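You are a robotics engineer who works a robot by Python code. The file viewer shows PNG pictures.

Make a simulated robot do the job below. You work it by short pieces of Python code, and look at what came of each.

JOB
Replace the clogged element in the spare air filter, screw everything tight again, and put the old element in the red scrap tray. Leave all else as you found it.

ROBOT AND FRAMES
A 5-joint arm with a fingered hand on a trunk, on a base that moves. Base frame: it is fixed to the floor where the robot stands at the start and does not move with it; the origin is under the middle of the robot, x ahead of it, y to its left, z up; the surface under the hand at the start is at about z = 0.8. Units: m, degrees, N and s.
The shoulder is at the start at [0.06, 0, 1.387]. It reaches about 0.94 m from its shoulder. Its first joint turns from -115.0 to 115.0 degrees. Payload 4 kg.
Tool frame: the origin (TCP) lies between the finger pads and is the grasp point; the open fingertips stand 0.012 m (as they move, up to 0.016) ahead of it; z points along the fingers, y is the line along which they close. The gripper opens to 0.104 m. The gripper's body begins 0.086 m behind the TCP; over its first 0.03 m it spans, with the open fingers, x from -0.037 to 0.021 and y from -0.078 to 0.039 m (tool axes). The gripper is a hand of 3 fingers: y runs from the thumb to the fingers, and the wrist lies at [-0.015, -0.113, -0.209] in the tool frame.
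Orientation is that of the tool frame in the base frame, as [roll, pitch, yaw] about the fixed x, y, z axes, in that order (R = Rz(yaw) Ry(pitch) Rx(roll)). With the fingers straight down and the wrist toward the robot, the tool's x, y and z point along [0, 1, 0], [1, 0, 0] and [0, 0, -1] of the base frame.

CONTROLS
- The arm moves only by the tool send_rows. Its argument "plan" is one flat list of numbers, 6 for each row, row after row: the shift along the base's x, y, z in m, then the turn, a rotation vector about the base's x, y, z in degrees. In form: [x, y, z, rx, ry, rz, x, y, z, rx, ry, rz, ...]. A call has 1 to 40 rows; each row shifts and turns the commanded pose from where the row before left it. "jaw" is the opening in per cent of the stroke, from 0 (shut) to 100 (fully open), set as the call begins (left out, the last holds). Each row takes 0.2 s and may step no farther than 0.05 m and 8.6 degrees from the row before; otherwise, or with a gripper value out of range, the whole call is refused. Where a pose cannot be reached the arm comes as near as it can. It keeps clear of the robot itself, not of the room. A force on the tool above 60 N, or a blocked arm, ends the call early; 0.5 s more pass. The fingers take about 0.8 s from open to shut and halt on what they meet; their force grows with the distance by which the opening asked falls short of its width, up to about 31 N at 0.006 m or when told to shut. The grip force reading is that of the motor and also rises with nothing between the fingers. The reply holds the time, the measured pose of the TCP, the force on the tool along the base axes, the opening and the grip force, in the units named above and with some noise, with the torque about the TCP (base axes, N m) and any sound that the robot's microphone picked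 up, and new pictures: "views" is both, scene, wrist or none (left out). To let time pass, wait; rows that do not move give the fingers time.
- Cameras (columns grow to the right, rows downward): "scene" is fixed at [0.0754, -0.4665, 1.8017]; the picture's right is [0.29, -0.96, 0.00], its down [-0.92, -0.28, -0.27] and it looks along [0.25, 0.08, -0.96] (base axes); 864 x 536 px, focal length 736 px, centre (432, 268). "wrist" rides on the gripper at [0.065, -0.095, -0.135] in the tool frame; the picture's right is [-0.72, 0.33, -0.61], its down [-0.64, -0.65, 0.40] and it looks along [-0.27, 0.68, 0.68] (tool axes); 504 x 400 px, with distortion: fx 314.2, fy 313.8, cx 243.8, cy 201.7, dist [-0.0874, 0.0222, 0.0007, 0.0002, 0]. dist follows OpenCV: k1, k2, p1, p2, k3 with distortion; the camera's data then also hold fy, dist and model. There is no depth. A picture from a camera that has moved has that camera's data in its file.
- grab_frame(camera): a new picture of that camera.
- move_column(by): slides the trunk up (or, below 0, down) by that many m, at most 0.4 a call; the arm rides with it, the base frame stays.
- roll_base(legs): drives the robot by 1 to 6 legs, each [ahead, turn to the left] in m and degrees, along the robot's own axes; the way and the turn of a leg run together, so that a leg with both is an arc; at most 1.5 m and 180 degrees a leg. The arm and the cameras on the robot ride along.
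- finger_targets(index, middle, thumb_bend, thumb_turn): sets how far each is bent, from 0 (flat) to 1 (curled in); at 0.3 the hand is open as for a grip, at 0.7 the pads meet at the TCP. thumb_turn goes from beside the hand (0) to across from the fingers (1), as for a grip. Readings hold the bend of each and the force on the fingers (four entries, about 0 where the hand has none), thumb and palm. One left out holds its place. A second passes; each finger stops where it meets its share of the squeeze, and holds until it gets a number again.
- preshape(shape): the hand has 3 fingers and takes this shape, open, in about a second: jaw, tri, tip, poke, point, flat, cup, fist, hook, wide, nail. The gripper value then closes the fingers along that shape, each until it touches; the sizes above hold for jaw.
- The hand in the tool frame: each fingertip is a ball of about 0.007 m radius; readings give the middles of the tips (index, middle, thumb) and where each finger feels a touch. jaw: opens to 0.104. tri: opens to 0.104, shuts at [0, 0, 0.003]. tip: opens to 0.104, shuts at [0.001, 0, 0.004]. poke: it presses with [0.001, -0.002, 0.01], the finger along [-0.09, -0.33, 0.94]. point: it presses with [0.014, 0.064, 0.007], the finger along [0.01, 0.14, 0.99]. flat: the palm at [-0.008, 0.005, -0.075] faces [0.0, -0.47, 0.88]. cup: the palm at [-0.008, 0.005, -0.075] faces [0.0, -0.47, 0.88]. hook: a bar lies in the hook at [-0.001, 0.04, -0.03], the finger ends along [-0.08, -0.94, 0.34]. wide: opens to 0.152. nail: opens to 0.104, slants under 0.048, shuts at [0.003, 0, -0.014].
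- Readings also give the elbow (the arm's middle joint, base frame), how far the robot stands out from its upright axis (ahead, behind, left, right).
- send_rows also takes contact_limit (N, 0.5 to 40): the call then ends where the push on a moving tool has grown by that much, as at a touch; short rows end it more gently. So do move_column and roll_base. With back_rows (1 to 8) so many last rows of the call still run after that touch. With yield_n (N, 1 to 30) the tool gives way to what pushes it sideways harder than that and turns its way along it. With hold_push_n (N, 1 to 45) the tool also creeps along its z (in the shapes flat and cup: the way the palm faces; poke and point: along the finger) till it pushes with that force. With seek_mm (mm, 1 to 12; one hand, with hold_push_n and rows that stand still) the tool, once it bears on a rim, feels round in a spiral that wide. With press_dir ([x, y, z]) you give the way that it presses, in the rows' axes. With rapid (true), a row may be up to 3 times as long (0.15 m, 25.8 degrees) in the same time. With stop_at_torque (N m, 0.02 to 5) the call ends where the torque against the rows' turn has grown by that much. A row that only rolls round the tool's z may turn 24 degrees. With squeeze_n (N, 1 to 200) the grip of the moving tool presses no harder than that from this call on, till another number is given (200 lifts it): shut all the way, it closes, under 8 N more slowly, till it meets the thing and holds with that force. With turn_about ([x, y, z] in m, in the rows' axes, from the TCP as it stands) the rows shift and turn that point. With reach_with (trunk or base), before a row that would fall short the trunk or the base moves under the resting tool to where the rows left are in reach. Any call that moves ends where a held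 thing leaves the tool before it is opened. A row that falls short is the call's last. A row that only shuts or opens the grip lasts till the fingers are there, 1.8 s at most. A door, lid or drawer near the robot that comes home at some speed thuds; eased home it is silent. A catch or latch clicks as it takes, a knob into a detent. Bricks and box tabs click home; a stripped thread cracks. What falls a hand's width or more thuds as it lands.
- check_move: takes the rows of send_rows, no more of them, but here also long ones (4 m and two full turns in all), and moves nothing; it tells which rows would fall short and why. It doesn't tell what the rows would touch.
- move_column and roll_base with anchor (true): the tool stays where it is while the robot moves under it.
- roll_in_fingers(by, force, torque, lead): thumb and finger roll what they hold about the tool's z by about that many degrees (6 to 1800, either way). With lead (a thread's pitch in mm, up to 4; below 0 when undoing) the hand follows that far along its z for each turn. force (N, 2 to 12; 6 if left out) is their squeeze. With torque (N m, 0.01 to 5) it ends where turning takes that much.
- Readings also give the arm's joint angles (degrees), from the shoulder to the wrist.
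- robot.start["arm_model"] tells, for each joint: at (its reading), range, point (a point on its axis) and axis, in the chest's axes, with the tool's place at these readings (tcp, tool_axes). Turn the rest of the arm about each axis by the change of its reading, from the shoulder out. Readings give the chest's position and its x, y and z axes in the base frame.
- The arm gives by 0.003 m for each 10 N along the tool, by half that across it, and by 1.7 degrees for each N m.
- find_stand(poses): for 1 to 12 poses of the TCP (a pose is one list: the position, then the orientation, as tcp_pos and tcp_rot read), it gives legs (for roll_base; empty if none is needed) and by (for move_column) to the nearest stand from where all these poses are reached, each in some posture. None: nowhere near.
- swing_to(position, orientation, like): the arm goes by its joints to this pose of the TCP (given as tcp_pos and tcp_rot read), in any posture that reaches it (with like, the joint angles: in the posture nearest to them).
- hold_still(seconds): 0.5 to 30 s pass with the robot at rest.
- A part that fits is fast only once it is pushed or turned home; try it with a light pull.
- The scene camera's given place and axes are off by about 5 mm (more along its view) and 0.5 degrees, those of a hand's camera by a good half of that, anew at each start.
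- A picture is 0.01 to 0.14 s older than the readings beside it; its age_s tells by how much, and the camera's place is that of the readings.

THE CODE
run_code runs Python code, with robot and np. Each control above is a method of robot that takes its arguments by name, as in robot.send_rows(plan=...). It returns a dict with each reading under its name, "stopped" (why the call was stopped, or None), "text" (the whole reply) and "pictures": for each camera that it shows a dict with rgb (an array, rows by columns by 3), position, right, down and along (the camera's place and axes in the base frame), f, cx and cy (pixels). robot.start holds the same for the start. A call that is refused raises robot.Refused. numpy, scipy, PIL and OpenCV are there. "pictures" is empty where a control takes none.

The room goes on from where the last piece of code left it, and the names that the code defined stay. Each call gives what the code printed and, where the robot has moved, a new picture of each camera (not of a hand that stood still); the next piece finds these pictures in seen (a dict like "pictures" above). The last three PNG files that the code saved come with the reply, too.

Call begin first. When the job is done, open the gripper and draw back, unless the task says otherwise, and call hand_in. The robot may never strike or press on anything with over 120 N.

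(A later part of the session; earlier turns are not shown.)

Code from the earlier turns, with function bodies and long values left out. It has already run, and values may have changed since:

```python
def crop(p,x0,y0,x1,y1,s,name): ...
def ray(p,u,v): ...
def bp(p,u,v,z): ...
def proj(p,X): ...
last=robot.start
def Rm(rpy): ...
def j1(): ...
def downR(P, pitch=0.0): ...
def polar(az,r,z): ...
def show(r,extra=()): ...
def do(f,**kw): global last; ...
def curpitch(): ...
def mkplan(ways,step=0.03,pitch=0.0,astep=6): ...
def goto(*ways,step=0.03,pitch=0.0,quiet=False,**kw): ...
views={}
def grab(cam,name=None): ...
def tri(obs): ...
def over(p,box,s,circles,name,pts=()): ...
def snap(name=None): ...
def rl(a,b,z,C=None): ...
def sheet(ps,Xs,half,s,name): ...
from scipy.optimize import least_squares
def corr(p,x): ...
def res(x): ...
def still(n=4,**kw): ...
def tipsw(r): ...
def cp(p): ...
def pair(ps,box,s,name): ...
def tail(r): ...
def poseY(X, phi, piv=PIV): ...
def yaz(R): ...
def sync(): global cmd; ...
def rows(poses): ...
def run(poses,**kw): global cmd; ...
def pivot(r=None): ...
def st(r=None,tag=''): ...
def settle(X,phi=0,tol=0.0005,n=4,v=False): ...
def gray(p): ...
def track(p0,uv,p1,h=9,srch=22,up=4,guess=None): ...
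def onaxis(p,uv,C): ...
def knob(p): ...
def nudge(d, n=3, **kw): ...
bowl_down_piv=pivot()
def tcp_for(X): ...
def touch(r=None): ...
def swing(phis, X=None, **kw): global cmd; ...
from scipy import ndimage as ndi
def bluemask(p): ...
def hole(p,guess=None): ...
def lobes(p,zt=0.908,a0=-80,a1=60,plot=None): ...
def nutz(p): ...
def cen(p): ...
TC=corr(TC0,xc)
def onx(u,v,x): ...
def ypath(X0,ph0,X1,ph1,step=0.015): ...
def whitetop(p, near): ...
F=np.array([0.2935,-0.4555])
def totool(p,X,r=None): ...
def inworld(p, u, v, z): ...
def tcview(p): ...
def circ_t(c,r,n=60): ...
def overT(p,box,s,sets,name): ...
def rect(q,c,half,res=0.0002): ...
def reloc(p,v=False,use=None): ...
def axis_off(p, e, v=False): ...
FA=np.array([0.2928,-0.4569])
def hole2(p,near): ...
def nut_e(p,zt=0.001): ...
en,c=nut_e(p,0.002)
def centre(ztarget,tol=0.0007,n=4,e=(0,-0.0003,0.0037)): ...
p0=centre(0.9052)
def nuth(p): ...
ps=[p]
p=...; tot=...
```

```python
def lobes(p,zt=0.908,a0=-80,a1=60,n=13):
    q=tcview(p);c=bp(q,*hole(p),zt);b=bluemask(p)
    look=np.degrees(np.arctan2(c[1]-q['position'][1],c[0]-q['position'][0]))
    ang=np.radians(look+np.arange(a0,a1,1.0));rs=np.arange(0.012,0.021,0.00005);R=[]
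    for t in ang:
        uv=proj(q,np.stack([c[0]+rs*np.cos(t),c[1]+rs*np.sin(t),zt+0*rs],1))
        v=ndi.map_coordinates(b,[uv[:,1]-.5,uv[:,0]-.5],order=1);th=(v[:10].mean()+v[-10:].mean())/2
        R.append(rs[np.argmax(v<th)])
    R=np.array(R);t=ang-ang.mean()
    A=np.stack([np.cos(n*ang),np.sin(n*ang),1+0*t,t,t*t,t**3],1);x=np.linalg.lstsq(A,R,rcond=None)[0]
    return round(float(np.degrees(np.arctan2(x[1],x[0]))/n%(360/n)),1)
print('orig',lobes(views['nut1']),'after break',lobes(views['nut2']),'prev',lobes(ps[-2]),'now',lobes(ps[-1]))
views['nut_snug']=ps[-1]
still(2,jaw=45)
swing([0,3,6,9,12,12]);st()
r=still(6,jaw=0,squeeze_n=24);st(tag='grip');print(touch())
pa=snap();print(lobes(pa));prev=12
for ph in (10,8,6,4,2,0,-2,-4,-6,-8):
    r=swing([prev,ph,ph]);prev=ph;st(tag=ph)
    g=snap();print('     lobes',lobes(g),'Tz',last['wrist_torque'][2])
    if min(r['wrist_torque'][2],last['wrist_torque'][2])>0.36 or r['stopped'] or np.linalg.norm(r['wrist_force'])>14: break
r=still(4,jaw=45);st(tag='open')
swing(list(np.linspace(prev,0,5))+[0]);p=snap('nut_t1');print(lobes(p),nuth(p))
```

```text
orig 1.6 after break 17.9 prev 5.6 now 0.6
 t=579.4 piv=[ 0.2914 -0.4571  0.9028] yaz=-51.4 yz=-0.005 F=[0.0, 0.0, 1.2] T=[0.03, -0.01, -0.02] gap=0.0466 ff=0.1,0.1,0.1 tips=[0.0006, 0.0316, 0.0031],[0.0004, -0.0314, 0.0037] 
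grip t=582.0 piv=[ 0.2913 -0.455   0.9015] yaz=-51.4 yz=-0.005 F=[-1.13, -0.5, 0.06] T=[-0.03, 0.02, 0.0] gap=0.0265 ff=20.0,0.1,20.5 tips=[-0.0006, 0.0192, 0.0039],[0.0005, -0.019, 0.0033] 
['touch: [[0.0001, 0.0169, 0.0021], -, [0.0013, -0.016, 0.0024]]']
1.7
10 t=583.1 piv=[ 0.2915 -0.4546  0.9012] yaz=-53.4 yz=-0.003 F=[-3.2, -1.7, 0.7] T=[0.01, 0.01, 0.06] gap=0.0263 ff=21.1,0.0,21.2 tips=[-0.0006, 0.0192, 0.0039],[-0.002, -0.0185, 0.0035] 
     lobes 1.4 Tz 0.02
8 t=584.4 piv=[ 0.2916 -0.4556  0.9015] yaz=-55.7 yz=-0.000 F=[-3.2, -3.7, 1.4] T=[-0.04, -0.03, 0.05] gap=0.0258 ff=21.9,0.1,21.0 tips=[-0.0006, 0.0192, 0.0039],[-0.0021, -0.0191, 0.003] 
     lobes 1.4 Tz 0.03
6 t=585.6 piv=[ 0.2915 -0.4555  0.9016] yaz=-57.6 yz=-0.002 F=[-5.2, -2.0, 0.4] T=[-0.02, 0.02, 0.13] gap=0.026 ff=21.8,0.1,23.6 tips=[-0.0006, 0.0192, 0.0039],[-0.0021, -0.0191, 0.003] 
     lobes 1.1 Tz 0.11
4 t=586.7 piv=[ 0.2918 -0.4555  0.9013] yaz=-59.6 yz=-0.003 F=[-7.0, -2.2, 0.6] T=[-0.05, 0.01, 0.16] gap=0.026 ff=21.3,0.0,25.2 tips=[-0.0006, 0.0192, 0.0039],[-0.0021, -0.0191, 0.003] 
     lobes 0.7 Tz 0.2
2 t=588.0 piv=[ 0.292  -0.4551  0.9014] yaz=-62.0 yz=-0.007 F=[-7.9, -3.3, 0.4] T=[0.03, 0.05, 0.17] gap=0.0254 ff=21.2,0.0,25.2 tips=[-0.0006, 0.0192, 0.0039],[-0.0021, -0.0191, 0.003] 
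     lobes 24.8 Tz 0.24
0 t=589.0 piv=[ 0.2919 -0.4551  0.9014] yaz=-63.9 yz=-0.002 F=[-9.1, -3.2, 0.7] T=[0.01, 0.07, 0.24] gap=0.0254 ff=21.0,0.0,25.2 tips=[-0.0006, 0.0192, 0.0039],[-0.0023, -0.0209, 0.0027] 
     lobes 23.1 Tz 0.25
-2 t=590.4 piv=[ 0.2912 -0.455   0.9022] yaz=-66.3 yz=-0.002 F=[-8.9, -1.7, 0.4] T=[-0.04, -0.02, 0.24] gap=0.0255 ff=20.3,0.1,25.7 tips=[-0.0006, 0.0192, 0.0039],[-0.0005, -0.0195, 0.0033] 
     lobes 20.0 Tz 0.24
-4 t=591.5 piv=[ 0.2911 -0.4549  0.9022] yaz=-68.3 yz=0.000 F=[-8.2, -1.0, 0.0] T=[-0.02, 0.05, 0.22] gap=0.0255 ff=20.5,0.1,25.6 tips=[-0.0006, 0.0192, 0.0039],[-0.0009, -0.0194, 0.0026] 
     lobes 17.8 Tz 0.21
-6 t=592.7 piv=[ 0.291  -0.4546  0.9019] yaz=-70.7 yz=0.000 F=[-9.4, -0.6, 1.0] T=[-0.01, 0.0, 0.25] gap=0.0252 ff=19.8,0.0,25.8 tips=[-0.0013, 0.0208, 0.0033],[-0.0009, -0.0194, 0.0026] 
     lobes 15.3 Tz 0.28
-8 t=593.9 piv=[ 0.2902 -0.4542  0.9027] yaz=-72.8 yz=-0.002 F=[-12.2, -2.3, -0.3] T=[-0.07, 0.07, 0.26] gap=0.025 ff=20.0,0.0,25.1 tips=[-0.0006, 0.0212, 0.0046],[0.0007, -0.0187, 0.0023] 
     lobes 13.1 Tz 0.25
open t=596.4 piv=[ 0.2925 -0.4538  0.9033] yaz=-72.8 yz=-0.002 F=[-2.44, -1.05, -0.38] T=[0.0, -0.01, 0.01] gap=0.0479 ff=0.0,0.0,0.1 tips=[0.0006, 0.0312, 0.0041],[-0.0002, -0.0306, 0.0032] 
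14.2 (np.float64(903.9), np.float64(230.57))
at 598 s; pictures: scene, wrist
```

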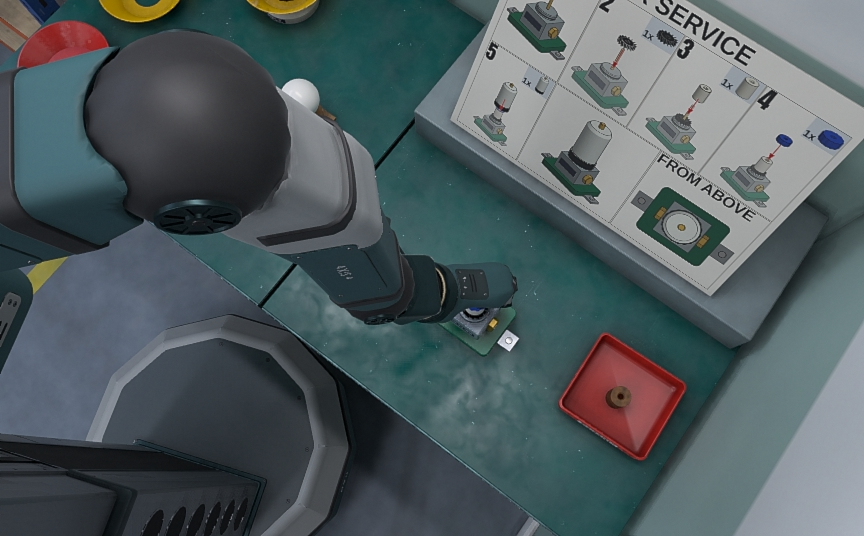

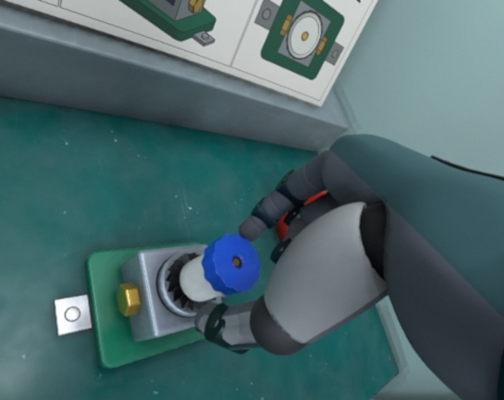

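```python
def mt(n=3):
    # torque about the vertical, averaged over a few readings
    v=[last['wrist_torque'][2]]
    for i in range(n-1): v.append(do(robot.hold_still,seconds=0.5)['wrist_torque'][2])
    return float(np.mean(v))
p=centre(0.9025,n=3)
swing([0,3,6,9,12,12]);st()
r=still(6,jaw=0,squeeze_n=26);st(tag='grip');print(touch())
pa=snap();print(lobes(pa));prev=12
for ph in (9,6,4,2,0,-2,-4,-6,-8,-10):
    r=swing([prev,ph,ph]);prev=ph;st(tag=ph)
    T=mt();g=snap();print('     lobes',lobes(g),'Tz',round(T,3))
    if T>0.34 or r['stopped'] or np.linalg.norm(r['wrist_force'])>15: break
r=still(4,jaw=45);st(tag='open')
swing(list(np.linspace(prev,0,5))+[0]);p=snap('nut_t2');print(lobes(p),nuth(p))
```

```text
reloc n=9 sd=0.24 tcp=[ 0.2916 -0.4564  0.9074] read=[ 0.2924 -0.4555  0.9073] point z=0.9037 off(mm)=[ 1.3 -0.7]
reloc n=9 sd=0.21 tcp=[ 0.2937 -0.4567  0.9073] read=[ 0.2931 -0.4559  0.9063] point z=0.9036 off(mm)=[-0.8 -0.5]
reloc n=9 sd=0.17 tcp=[ 0.2937 -0.4568  0.9063] read=[ 0.2947 -0.4562  0.9046] point z=0.9026 off(mm)=[-0.7 -0.4]
 t=602.4 piv=[ 0.2931 -0.4574  0.9004] yaz=-51.3 yz=-0.002 F=[0.7, -0.6, -0.2] T=[0.03, 0.01, -0.01] gap=0.0479 ff=0.1,0.0,0.0 tips=[0.0006, 0.0312, 0.0041],[-0.0002, -0.0306, 0.0032] 
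grip t=604.9 piv=[ 0.2934 -0.4571  0.9002] yaz=-51.3 yz=-0.002 F=[-0.25, 0.42, 0.09] T=[0.02, -0.03, 0.01] gap=0.0241 ff=23.4,0.0,24.0 tips=[0.0002, 0.0182, 0.0041],[0.0004, -0.0223, 0.0029] 
['touch: [[0.0, 0.0136, 0.0041], -, [0.0, -0.0187, 0.0026]]']
15.7
9 t=606.6 piv=[ 0.2936 -0.4567  0.8999] yaz=-54.5 yz=-0.002 F=[4.1, 0.9, -0.4] T=[-0.03, -0.02, 0.08] gap=0.0236 ff=25.2,0.0,23.7 tips=[0.0002, 0.0182, 0.0041],[-0.001, -0.022, 0.0031] 
     lobes 14.1 Tz 0.107
6 t=608.8 piv=[ 0.2937 -0.4559  0.9003] yaz=-57.8 yz=-0.003 F=[2.2, -1.8, -0.6] T=[-0.05, -0.06, 0.2] gap=0.0233 ff=25.7,0.0,23.6 tips=[0.0002, 0.0182, 0.0041],[-0.0022, -0.022, 0.0024] 
     lobes 13.2 Tz 0.177
4 t=610.8 piv=[ 0.294  -0.4558  0.9003] yaz=-59.6 yz=-0.005 F=[-0.5, -1.1, 0.1] T=[0.0, -0.04, 0.29] gap=0.023 ff=25.4,0.0,25.1 tips=[0.0002, 0.0182, 0.0041],[-0.0019, -0.0223, 0.0016] 
     lobes 12.9 Tz 0.27
2 t=613.1 piv=[ 0.2939 -0.4559  0.9002] yaz=-61.8 yz=-0.003 F=[-1.6, -2.3, 0.8] T=[-0.05, -0.02, 0.32] gap=0.0227 ff=24.9,0.0,24.8 tips=[0.0002, 0.0182, 0.0041],[-0.0021, -0.0221, 0.003] 
     lobes 13.0 Tz 0.247
0 t=615.1 piv=[ 0.2913 -0.458   0.8998] yaz=-64.0 yz=0.002 F=[-9.4, -4.4, -0.4] T=[0.0, 0.02, 0.17] gap=0.0227 ff=21.6,0.0,23.8 tips=[0.0002, 0.0182, 0.0041],[-0.0004, -0.0212, 0.0012] 
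     lobes 13.3 Tz 0.173
-2 t=617.2 piv=[ 0.291  -0.4578  0.8997] yaz=-66.3 yz=-0.002 F=[-7.9, -4.9, -0.4] T=[-0.06, 0.0, 0.19] gap=0.0226 ff=21.5,0.0,23.3 tips=[0.0002, 0.0182, 0.0041],[-0.0004, -0.0212, 0.0012] 
     lobes 12.9 Tz 0.19
-4 t=619.3 piv=[ 0.2906 -0.4571  0.9009] yaz=-68.4 yz=0.003 F=[-7.1, -4.1, 0.1] T=[-0.05, 0.01, 0.22] gap=0.0226 ff=21.2,0.1,23.6 tips=[0.0002, 0.0182, 0.0041],[-0.0014, -0.0205, 0.0016] 
     lobes 12.8 Tz 0.217
-6 t=621.4 piv=[ 0.2911 -0.4569  0.9009] yaz=-70.8 yz=-0.003 F=[-9.4, -3.9, -0.2] T=[-0.05, 0.0, 0.25] gap=0.0226 ff=21.4,0.0,25.3 tips=[0.0002, 0.0182, 0.0041],[-0.0024, -0.021, 0.0023] 
     lobes 12.7 Tz 0.24
-8 t=623.6 piv=[ 0.2908 -0.4568  0.9009] yaz=-72.7 yz=0.000 F=[-11.2, -3.1, 0.5] T=[-0.09, 0.03, 0.29] gap=0.0226 ff=21.4,0.1,25.9 tips=[0.0002, 0.0182, 0.0041],[-0.0024, -0.021, 0.0023] 
     lobes 12.8 Tz 0.287
-10 t=626.1 piv=[ 0.2908 -0.4564  0.9001] yaz=-75.1 yz=-0.000 F=[-12.4, -5.0, 0.6] T=[-0.08, 0.03, 0.35] gap=0.0226 ff=22.5,0.0,26.3 tips=[0.0002, 0.0182, 0.0041],[-0.001, -0.0201, 0.0018] 
     lobes 12.7 Tz 0.127
open t=630.6 piv=[ 0.2922 -0.4554  0.9001] yaz=-75.4 yz=0.000 F=[-0.67, -0.4, 0.06] T=[-0.01, 0.04, 0.01] gap=0.0471 ff=0.1,0.1,0.0 tips=[0.0006, 0.0296, 0.0045],[0.001, -0.0308, 0.0037] 
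13.6 (np.float64(903.69), np.float64(233.21))
at 633 s; pictures: scene, wrist
```

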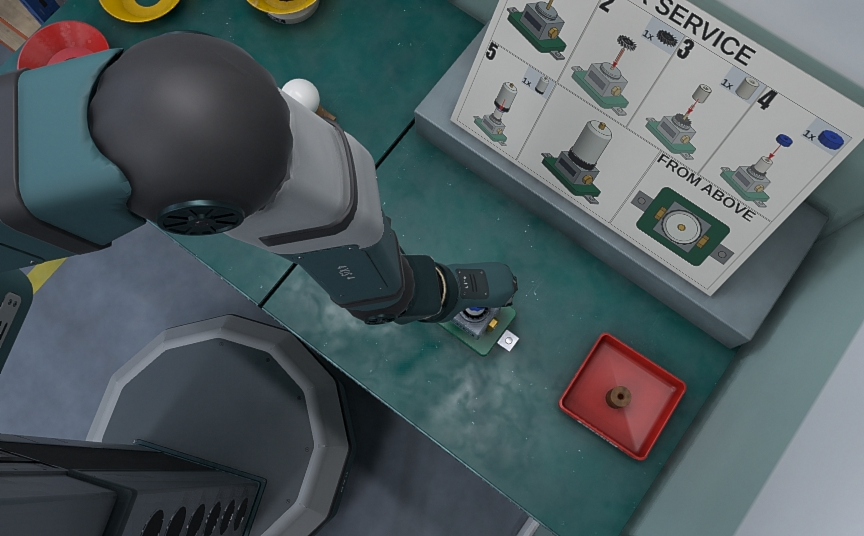

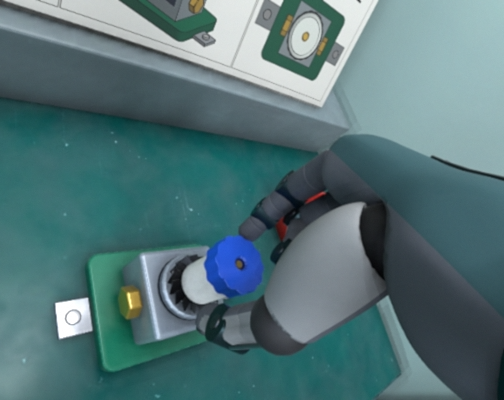

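```python
r=nudge([0,0,0.05],step=0.006,n=1,contact_limit=3);st()
views['nut_done']=snap()
PB=bowl_down_piv[:2].copy()
r=goto([*F,0.96],tcp_for([*PB,0.955]),step=0.025,jaw=75)
r=goto(tcp_for([*PB,0.915]),step=0.01,contact_limit=3);st()
p=snap('bp0');q=tcview(p)
over(q,(110,200,300,370),5,[(*PB,0.885,0.0235,'red'),(*PB,0.8025,0.027,'red'),(*PB,0.895,0.004,'yellow')],'a.png',pts=tipsw(last))
crop(views['nut_done'],100,230,240,350,7,'b.png')
```

```text
t=635.0 piv=[ 0.2935 -0.4538  0.9513] yaz=-64.7 yz=0.003 F=[0.5, 0.6, -0.7] T=[0.01, -0.03, 0.02] gap=0.0471 ff=0.1,0.0,0.1 tips=[0.0006, 0.0296, 0.0045],[0.001, -0.0308, 0.0037] 
clock=637.7 | stopped=None | tcp_pos=[0.2822, -0.2941, 0.9585] | tcp_rot=[-179.9, 0.4, 35.2] | wrist_force=[-0.1, -0.4, -0.8] | wrist_torque=[0.0, 0.01, -0.02] | finger_gap=0.0779 | grip_force=0.0
clock=640.3 | stopped=None | tcp_pos=[0.2862, -0.2967, 0.9196] | tcp_rot=[-179.9, -0.1, 34.9] | wrist_force=[-0.3, 0.3, 0.4] | wrist_torque=[-0.01, -0.02, -0.04] | finger_gap=0.0779 | grip_force=0.0
 t=640.3 piv=[ 0.2859 -0.2963  0.9159] yaz=-55.1 yz=-0.002 F=[-0.3, 0.3, 0.4] T=[-0.01, -0.02, -0.04] gap=0.0779 ff=0.1,0.0,0.1 tips=[0.0002, 0.0467, 0.0046],[0.0003, -0.0471, 0.0034]
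at 641 s; pictures: scene, wrist, a.png, b.png
```

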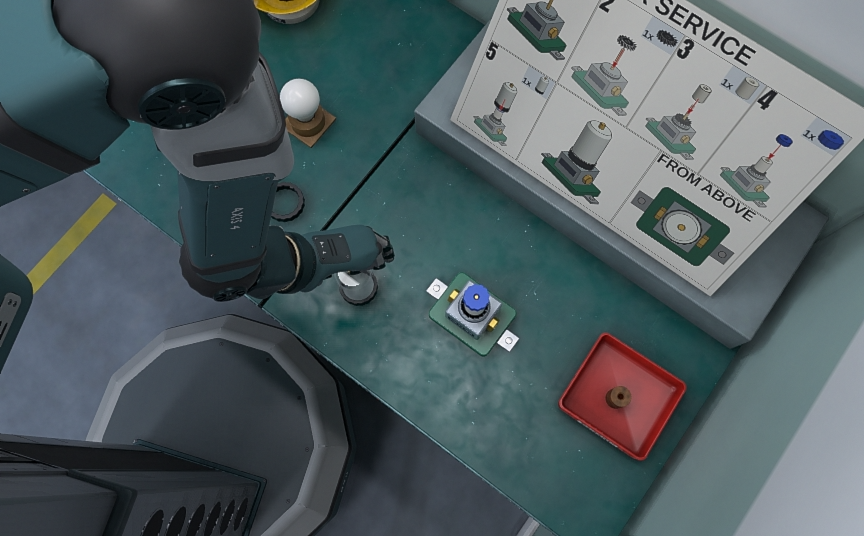

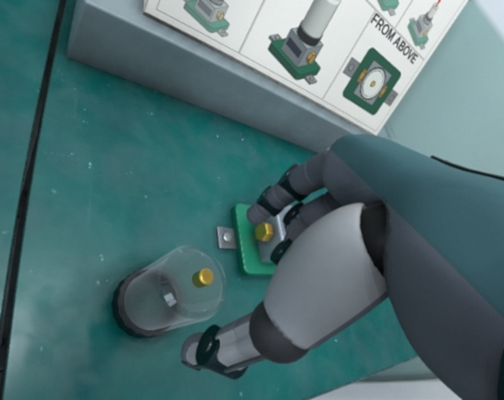

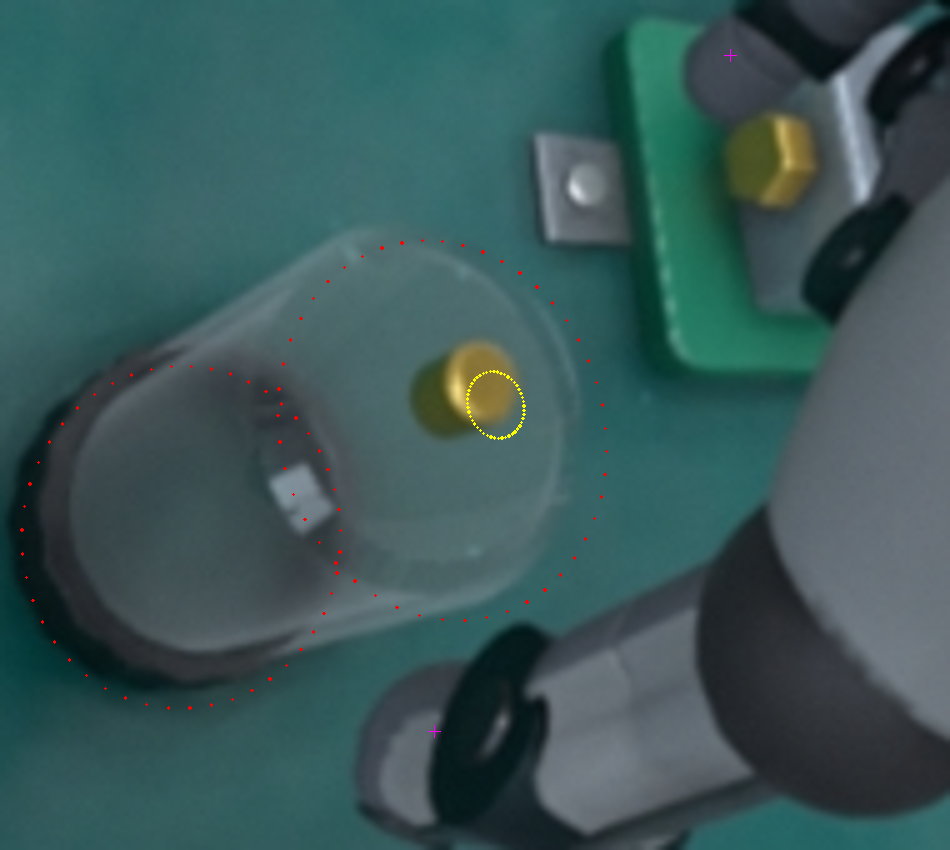

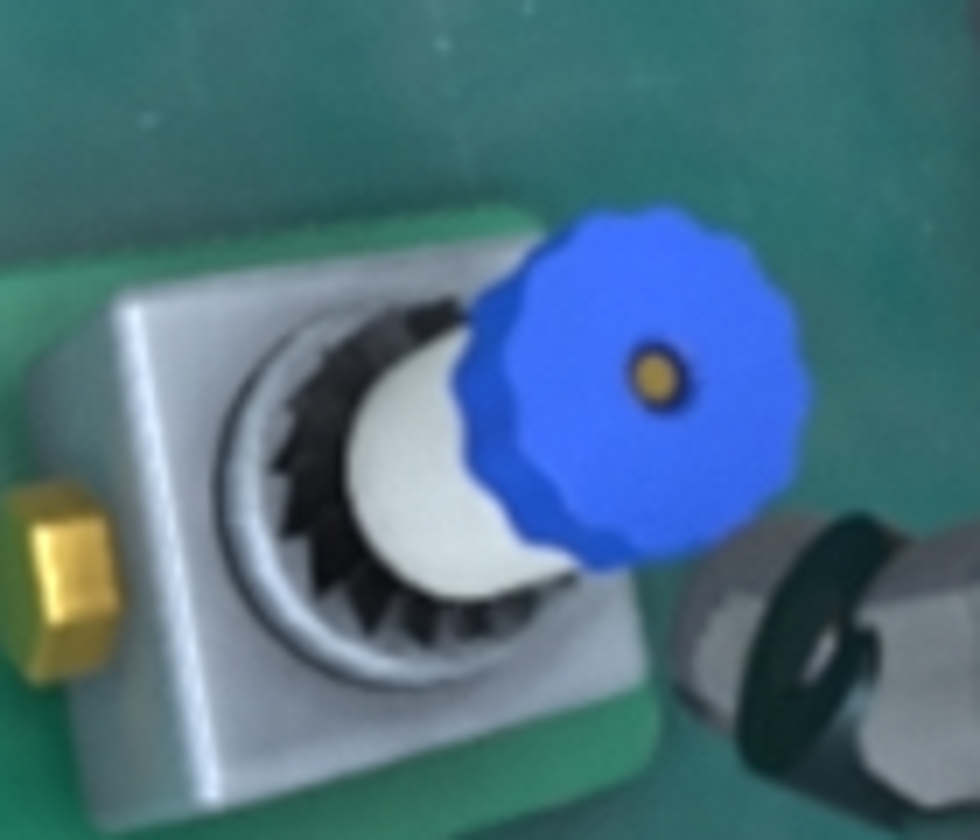

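```python
X=p['tcp']+inworld(p,110+482/5,200+383/5,0.893);print(X.round(4))
d=X-pivot();d[2]=0.868-pivot()[2]
r=nudge(d,step=0.005,contact_limit=2.5);st()
def knobpx(p,guess=None):
    k,m=track(views['bowl_grip'],np.array([261.4,253.8]),p,h=7,guess=guess);return k,round(m,2)
for i in range(3):
    p=snap('bp1');k,m=knobpx(p);zk=-0.0215+(pivot()[2]-0.8677)
    e=bp(TC,*k,zk);e0=bp(TC,*knobpx(views['bowl_down'])[0],-0.0215);print(k,m,e.round(4),e0.round(4),pivot().round(4))
    if np.linalg.norm(e[:2]-[0,-0.0005])<0.001: break
    dd=Rm(last['tcp_rot']).apply([e[0],e[1]+0.0005,0])*0.8;dd[2]=0;nudge(dd)
pair([views['bowl_down'],p],(130,200,300,350),4.3,'a.png')
```

```text
[ 0.2871 -0.2939  0.893 ]
 t=643.6 piv=[ 0.2866 -0.2946  0.8662] yaz=-54.6 yz=-0.002 F=[0.23, 0.22, 0.05] T=[0.01, -0.02, 0.0] gap=0.0779 ff=0.0,0.1,0.0 tips=[0.0002, 0.0467, 0.0046],[0.0003, -0.0471, 0.0034] 
[261.9 256.3] 0.97 [ 0.0004 -0.0023 -0.0229] [ 0.001  -0.0001 -0.0215] [ 0.2866 -0.2946  0.8663]
[263.9  254.05] 0.96 [-0.0008  0.0004 -0.022 ] [ 0.001  -0.0001 -0.0215] [ 0.2874 -0.2923  0.8672]
[261.9  253.55] 0.97 [ 0.0003 -0.0001 -0.0219] [ 0.001  -0.0001 -0.0215] [ 0.2858 -0.2932  0.8673]
at 647 s; pictures: scene, wrist, a.png
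```

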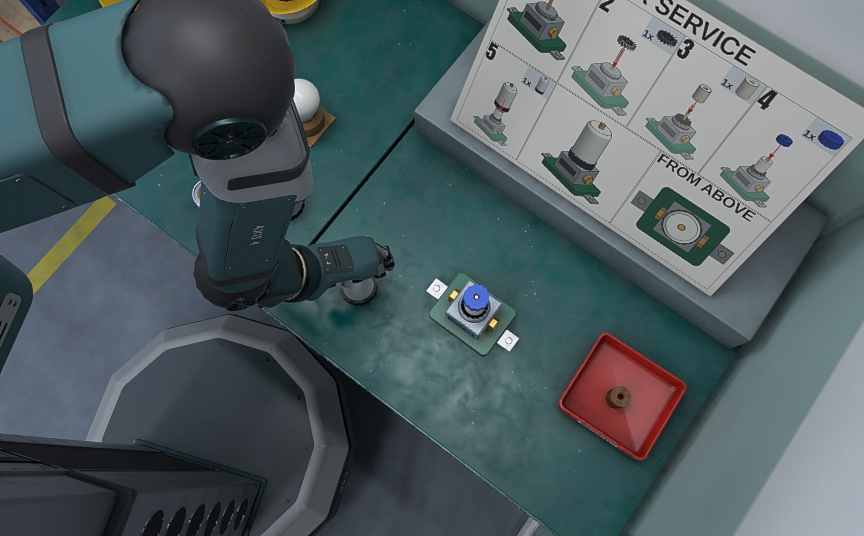

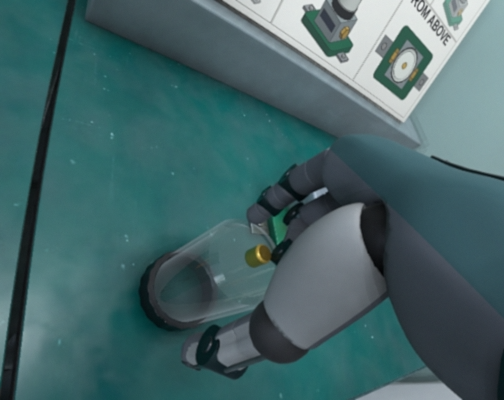

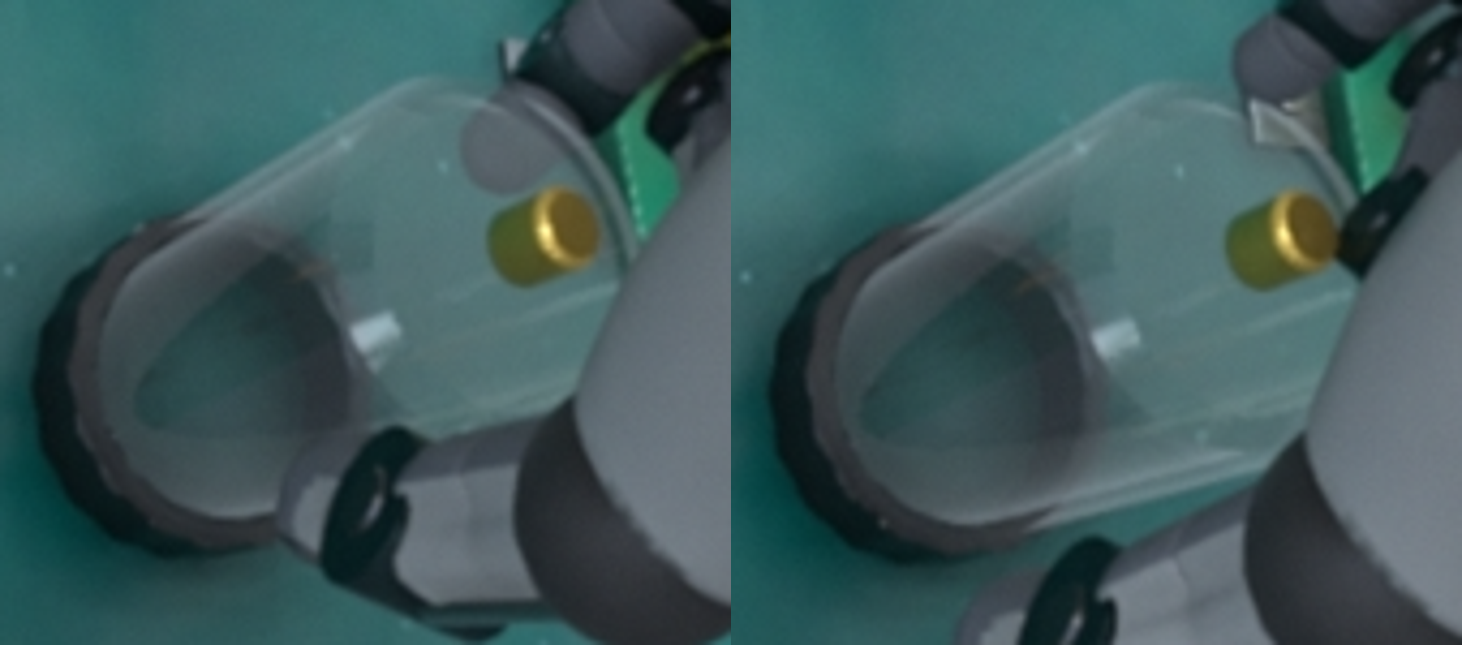

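```python
r=still(3,jaw=56,squeeze_n=6)
r=still(6,jaw=0,squeeze_n=6);r=still(3,jaw=0,squeeze_n=12);st();print(touch())
pg=snap('bowl_grip2');print(knobpx(pg))
r=nudge([0,0,0.02],step=0.004,n=1,contact_limit=4);st()
P=last['tcp_pos'];r=goto([P[0],P[1],1.005],step=0.015,contact_limit=4)
r=goto([*F,1.005],step=0.012);st()
p=snap('bin0');print(knobpx(p),touch())
pair([views['bowl_up'],p],(100,200,300,360),3.7,'a.png')
```

```text
t=650.8 piv=[ 0.2858 -0.2933  0.8673] yaz=-54.7 yz=-0.002 F=[0.08, -0.24, 0.08] T=[-0.01, 0.0, -0.01] gap=0.0416 ff=12.2,0.0,12.2 tips=[0.0008, 0.0268, 0.004],[0.0006, -0.0298, 0.0027] 
['touch: [[-0.0001, 0.0238, 0.0047], -, [0.0012, -0.0246, 0.0029]]']
(array([261.15, 254.3 ]), 0.98)
 t=652.8 piv=[ 0.2838 -0.2915  0.8884] yaz=-54.7 yz=-0.005 F=[1.0, 0.7, -0.2] T=[-0.02, -0.01, 0.03] gap=0.0416 ff=12.1,0.0,12.2 tips=[0.0008, 0.0268, 0.004],[0.0006, -0.0298, 0.0027] 
clock=657.7 | stopped=None | tcp_pos=[0.2861, -0.2937, 1.0045] | tcp_rot=[-179.9, 0.1, 35.4] | wrist_force=[0.2, -0.9, -0.8] | wrist_torque=[-0.01, -0.06, -0.01] | finger_gap=0.0416 | grip_force=12.2
clock=660.8 | stopped=None | tcp_pos=[0.2907, -0.4567, 1.0038] | tcp_rot=[179.6, 0.1, 25.5] | wrist_force=[0.4, -0.7, -0.6] | wrist_torque=[-0.02, 0.0, -0.04] | finger_gap=0.041 | grip_force=12.0
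 t=660.8 piv=[ 0.2905 -0.4563  1.0001] yaz=-64.5 yz=0.007 F=[0.4, -0.7, -0.6] T=[-0.02, 0.0, -0.04] gap=0.041 ff=11.3,0.0,11.2 tips=[0.0001, 0.0269, 0.0035],[-0.0004, -0.0301, 0.0028] 
(array([261.9, 254.8]), 0.98) ['touch: [[-0.0006, 0.023, 0.0039], -, [-0.0013, -0.0256, 0.0034]]']
at 661 s; pictures: scene, wrist, a.png
```

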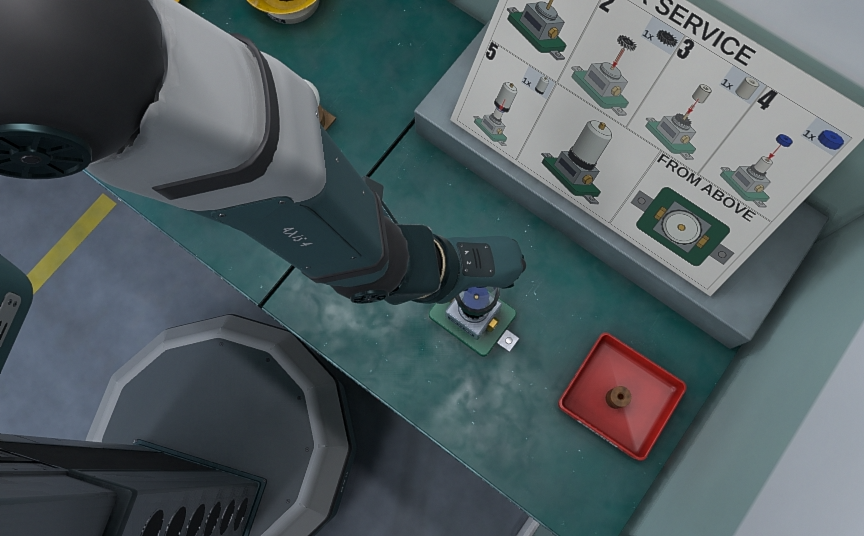

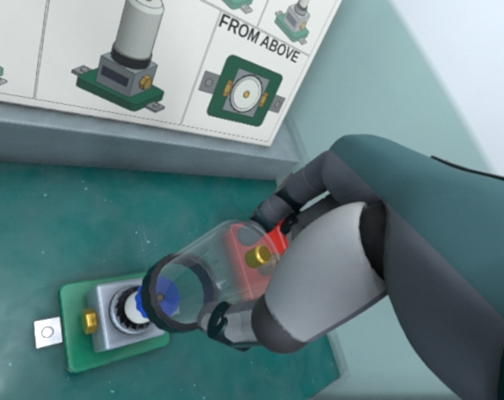

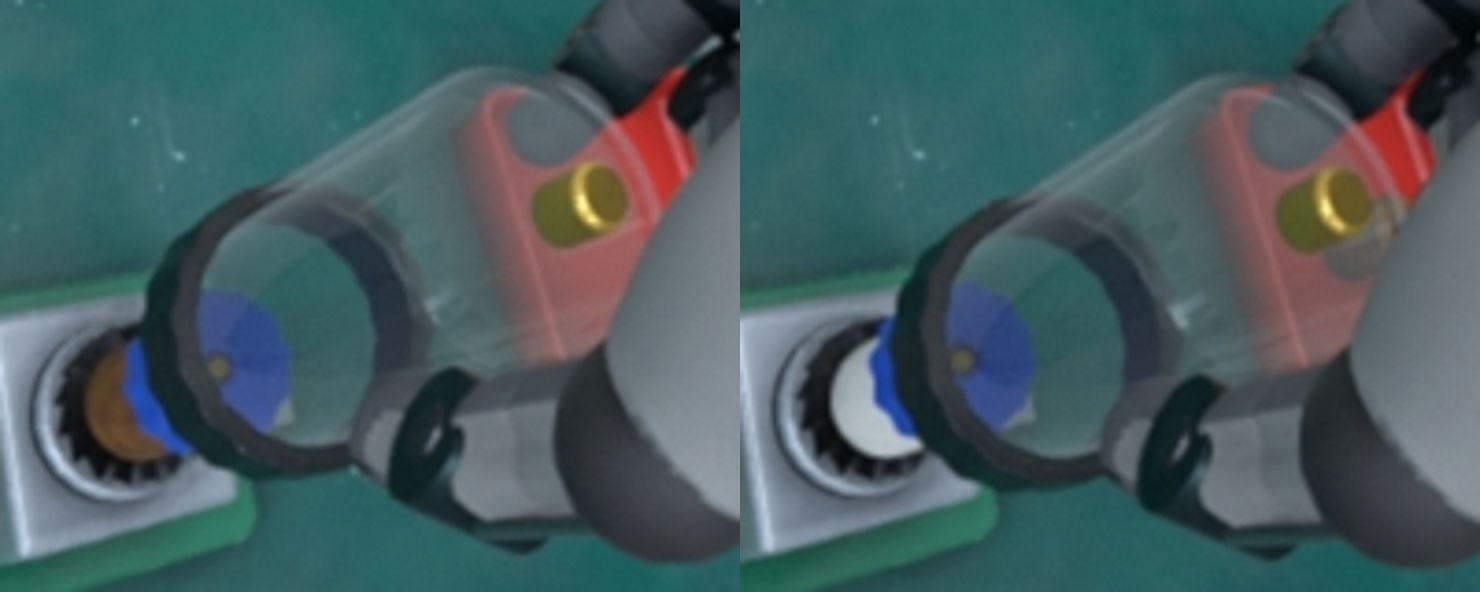

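```python
def ringfit(p,e0=(0,0),draw=None,zb=0.0695,zt=0.057,rr=0.0268):
    g=np.asarray(p['rgb']).astype(np.float32).max(2)
    def sil(e,dirs):
        P=np.vstack([proj(TC,circ_t([e[0],e[1],zb],rr,180)),proj(TC,circ_t([e[0],e[1],zt],rr,180))])
        i=np.argmax(P@dirs.T,0);return P[i]
    an=np.radians(np.arange(85,245,4));dirs=np.stack([np.cos(an),np.sin(an)],1);e=np.array(e0,float)
    for it in range(4):
        S_=sil(e,dirs);ts=np.arange(-5,5.01,0.25);ed=[]
        for s_,n_ in zip(S_,dirs):
            uv=s_+ts[:,None]*n_;v=ndi.gaussian_filter1d(ndi.map_coordinates(g,[uv[:,1]-.5,uv[:,0]-.5],order=1),2);dv=np.gradient(v)/(v+30)
            ed.append(s_+ts[np.argmax(dv)]*n_)
        ed=np.array(ed)
        s=least_squares(lambda x:((sil(x,dirs)-ed)*dirs).sum(1),e,x_scale=0.001,loss='soft_l1',f_scale=0.5,diff_step=None);e=s.x
    if draw: overT(p,(120,230,240,350),8,[(circ_t([*e,zb],rr),'red'),(circ_t([*e,zt],rr),'yellow')],draw)
    return e,round(float(np.median(abs(s.fun))),2)
for k in ('bowl_grip','bowl_up','bowl_down','bowl_grip2','bin0'): print(k,ringfit(views[k],(0.0001,0.0001)))
er,_=ringfit(views['bowl_grip'],(0.0001,0.0001));print('ref:',end=' ');dref,zref=axis_off(views['bowl_grip'],np.r_[er,0.0695])
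def bowl_off(p,draw=None):
    e,q_=ringfit(p,(0.0001,0.0001),draw);d,z=axis_off(p,np.r_[e,0.0695]);print('   ring',e.round(4),q_,'off vs ref',((d-dref)*1000).round(1),'above seat',round(1000*(z-zref),1));return d-dref,z-zref
d,h=bowl_off(p,'a.png')
```

```text
bowl_grip (array([ 0.00109494, -0.00038686]), 0.25)
bowl_up (array([ 0.0013616 , -0.00055177]), 0.25)
bowl_down (array([ 0.00178394, -0.00086822]), 0.28)
bowl_grip2 (array([ 0.00040971, -0.0015212 ]), 0.25)
bin0 (array([-0.00130964, -0.00141921]), 0.26)
ref: reloc n=9 sd=0.19 tcp=[ 0.2921 -0.4571  0.9276] read=[ 0.2919 -0.4557  0.9264] point z=0.8581 off(mm)=[ 0.  -0.7]
reloc n=9 sd=0.14 tcp=[ 0.2922 -0.4565  1.0045] read=[ 0.2907 -0.4563  1.0038] point z=0.9350 off(mm)=[ 2.3 -0.6]
   ring [-0.0013 -0.0014] 0.26 off vs ref [2.2 0.1] above seat 76.8
at 661 s; pictures: a.png
```

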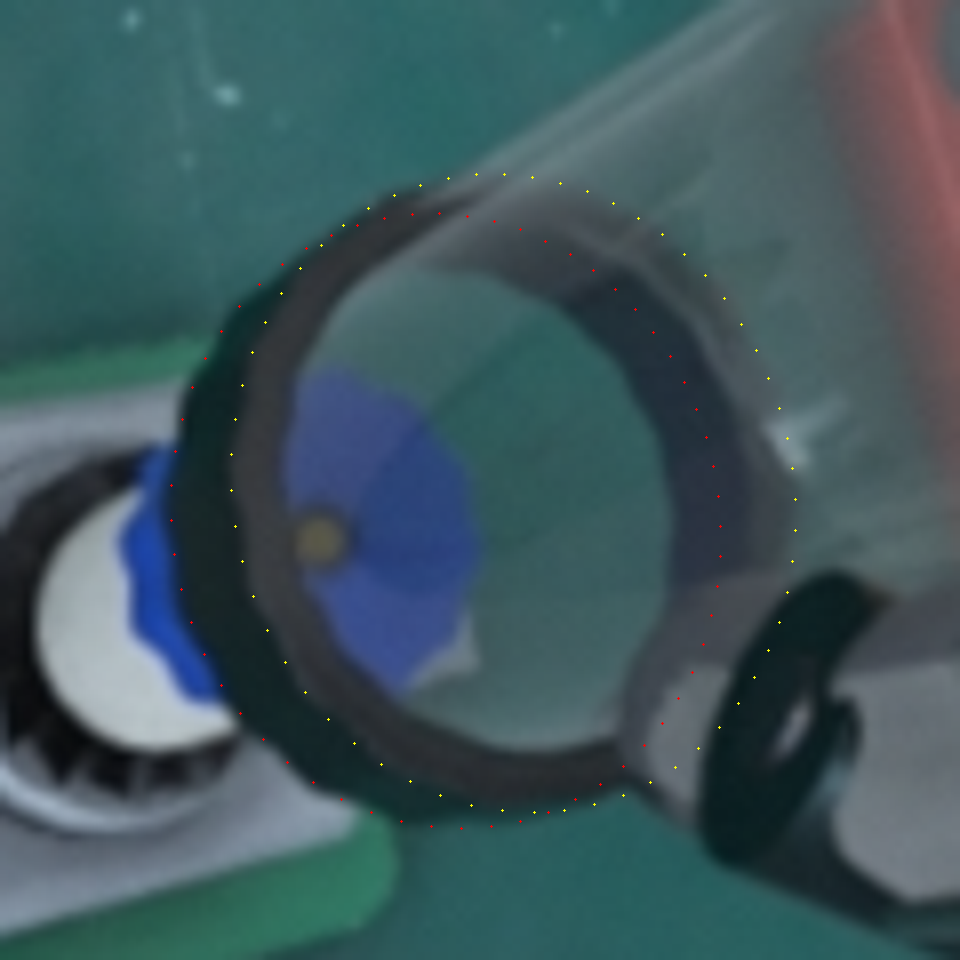

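```python
for ht in (0.056,0.030,0.014):
    r=nudge([0.8*d[0],0.8*d[1],ht-h],step=0.003,contact_limit=2,n=2);st()
    p=snap();d,h=bowl_off(p)
    if r['stopped']: break
if not r['stopped'] and np.linalg.norm(d)>0.001:
    nudge([0.6*d[0],0.6*d[1],0]);p=snap();d,h=bowl_off(p)
views['bin1']=p
pair([views['bowl_grip'],p],(100,200,300,360),3.7,'a.png')
```

```text
t=663.3 piv=[ 0.2941 -0.4567  0.9773] yaz=-64.4 yz=0.007 F=[-0.6, 0.2, -0.8] T=[0.02, 0.0, 0.01] gap=0.0397 ff=11.4,0.0,11.6 tips=[0.0001, 0.0269, 0.0035],[-0.0011, -0.0295, 0.0032] 
reloc n=9 sd=0.15 tcp=[ 0.2946 -0.4579  0.9822] read=[ 0.2943 -0.457   0.9811] point z=0.9127 off(mm)=[-0.3  0.7]
   ring [-0.0013 -0.0015] 0.47 off vs ref [-0.3  1.4] above seat 54.6
 t=666.1 piv=[ 0.2931 -0.4548  0.955 ] yaz=-64.4 yz=0.007 F=[0.4, 0.3, -0.3] T=[-0.03, 0.02, -0.01] gap=0.0397 ff=11.6,0.1,11.6 tips=[0.0001, 0.0269, 0.0035],[0.0, -0.0298, 0.0037] 
reloc n=9 sd=0.10 tcp=[ 0.2942 -0.4567  0.9585] read=[ 0.2932 -0.4551  0.9587] point z=0.8890 off(mm)=[-0.5 -1.6]
   ring [-0.0002 -0.0021] 0.81 off vs ref [-0.5 -0.9] above seat 30.9
 t=668.3 piv=[ 0.2927 -0.456   0.9379] yaz=-64.5 yz=0.007 F=[0.5, -0.2, -0.1] T=[-0.03, 0.0, -0.01] gap=0.0397 ff=11.6,0.0,11.6 tips=[0.0001, 0.0269, 0.0035],[0.0, -0.0298, 0.0037] 
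reloc n=9 sd=0.17 tcp=[ 0.2936 -0.4581  0.9422] read=[ 0.2931 -0.4566  0.9419] point z=0.8726 off(mm)=[1.3 0.9]
   ring [-0.0017 -0.0016] 0.48 off vs ref [1.2 1.5] above seat 14.5
reloc n=9 sd=0.12 tcp=[ 0.2946 -0.4566  0.9424] read=[ 0.2939 -0.4561  0.9422] point z=0.8728 off(mm)=[-0.3 -0.7]
   ring [-0.0013 -0.0015] 0.5 off vs ref [-0.3 -0. ] above seat 14.7
at 670 s; pictures: scene, wrist, a.png
```

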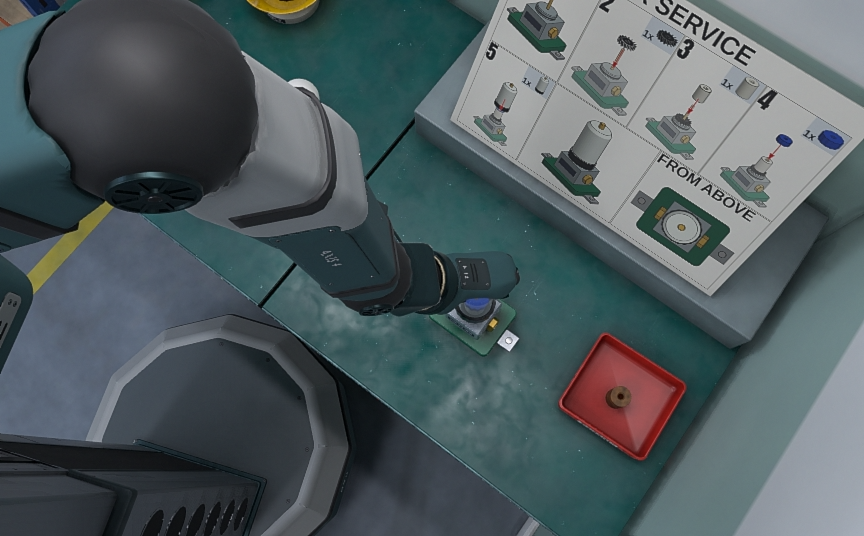

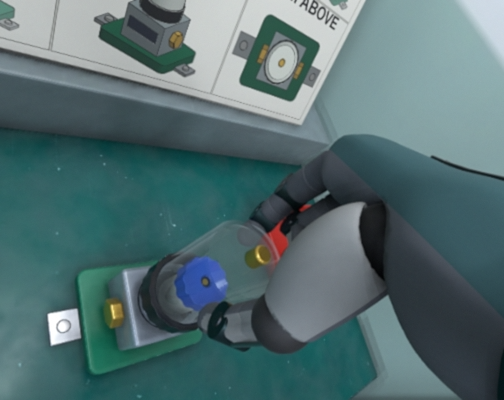

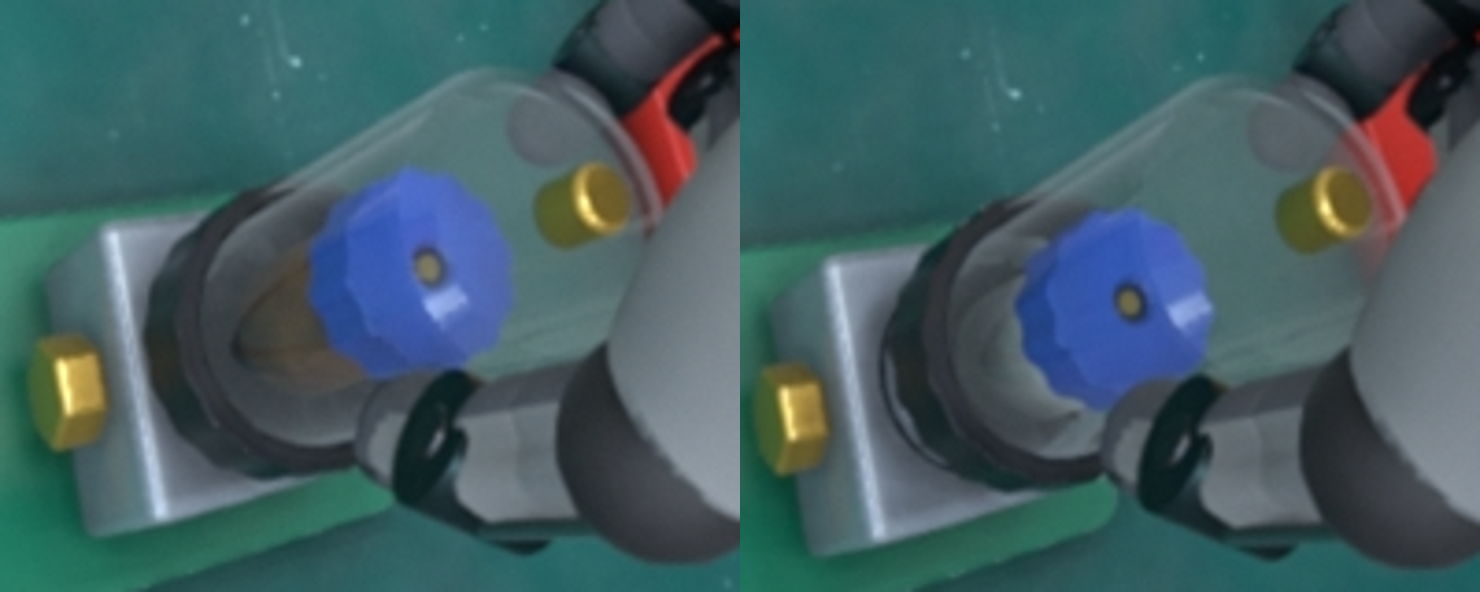

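```python
r=nudge([0,0,-0.02],step=0.0012,contact_limit=2.2,n=1);st()
p=snap('bin2');st();d,h=bowl_off(p);print(knobpx(p))
pair([views['bowl_grip'],p],(100,200,300,360),3.7,'a.png')
```

```text
t=673.3 piv=[ 0.2933 -0.4562  0.9232] yaz=-64.6 yz=0.005 F=[-1.4, -3.3, -2.5] T=[-0.02, 0.0, -0.03] gap=0.0405 ff=12.4,0.1,10.7 tips=[-0.0012, 0.0279, 0.0042],[0.0002, -0.03, 0.0031] stopped in row 13: the force on the tool changed by as much as was asked; the commanded pose now lies on the row's line, as far along as the tool got
 t=673.9 piv=[ 0.2933 -0.4562  0.9232] yaz=-64.6 yz=0.005 F=[-1.16, -2.79, -1.99] T=[0.03, 0.05, -0.03] gap=0.0405 ff=12.3,0.0,10.7 tips=[-0.0012, 0.0279, 0.0042],[0.0002, -0.03, 0.0031] 
reloc n=9 sd=0.17 tcp=[ 0.2936 -0.4576  0.9276] read=[ 0.2935 -0.4566  0.9269] point z=0.8581 off(mm)=[ 0.  -0.3]
   ring [-0.0004 -0.0016] 0.28 off vs ref [-0.   0.4] above seat -0.0
(array([263.15, 254.55]), 0.99)
at 674 s; pictures: scene, wrist, a.png
```

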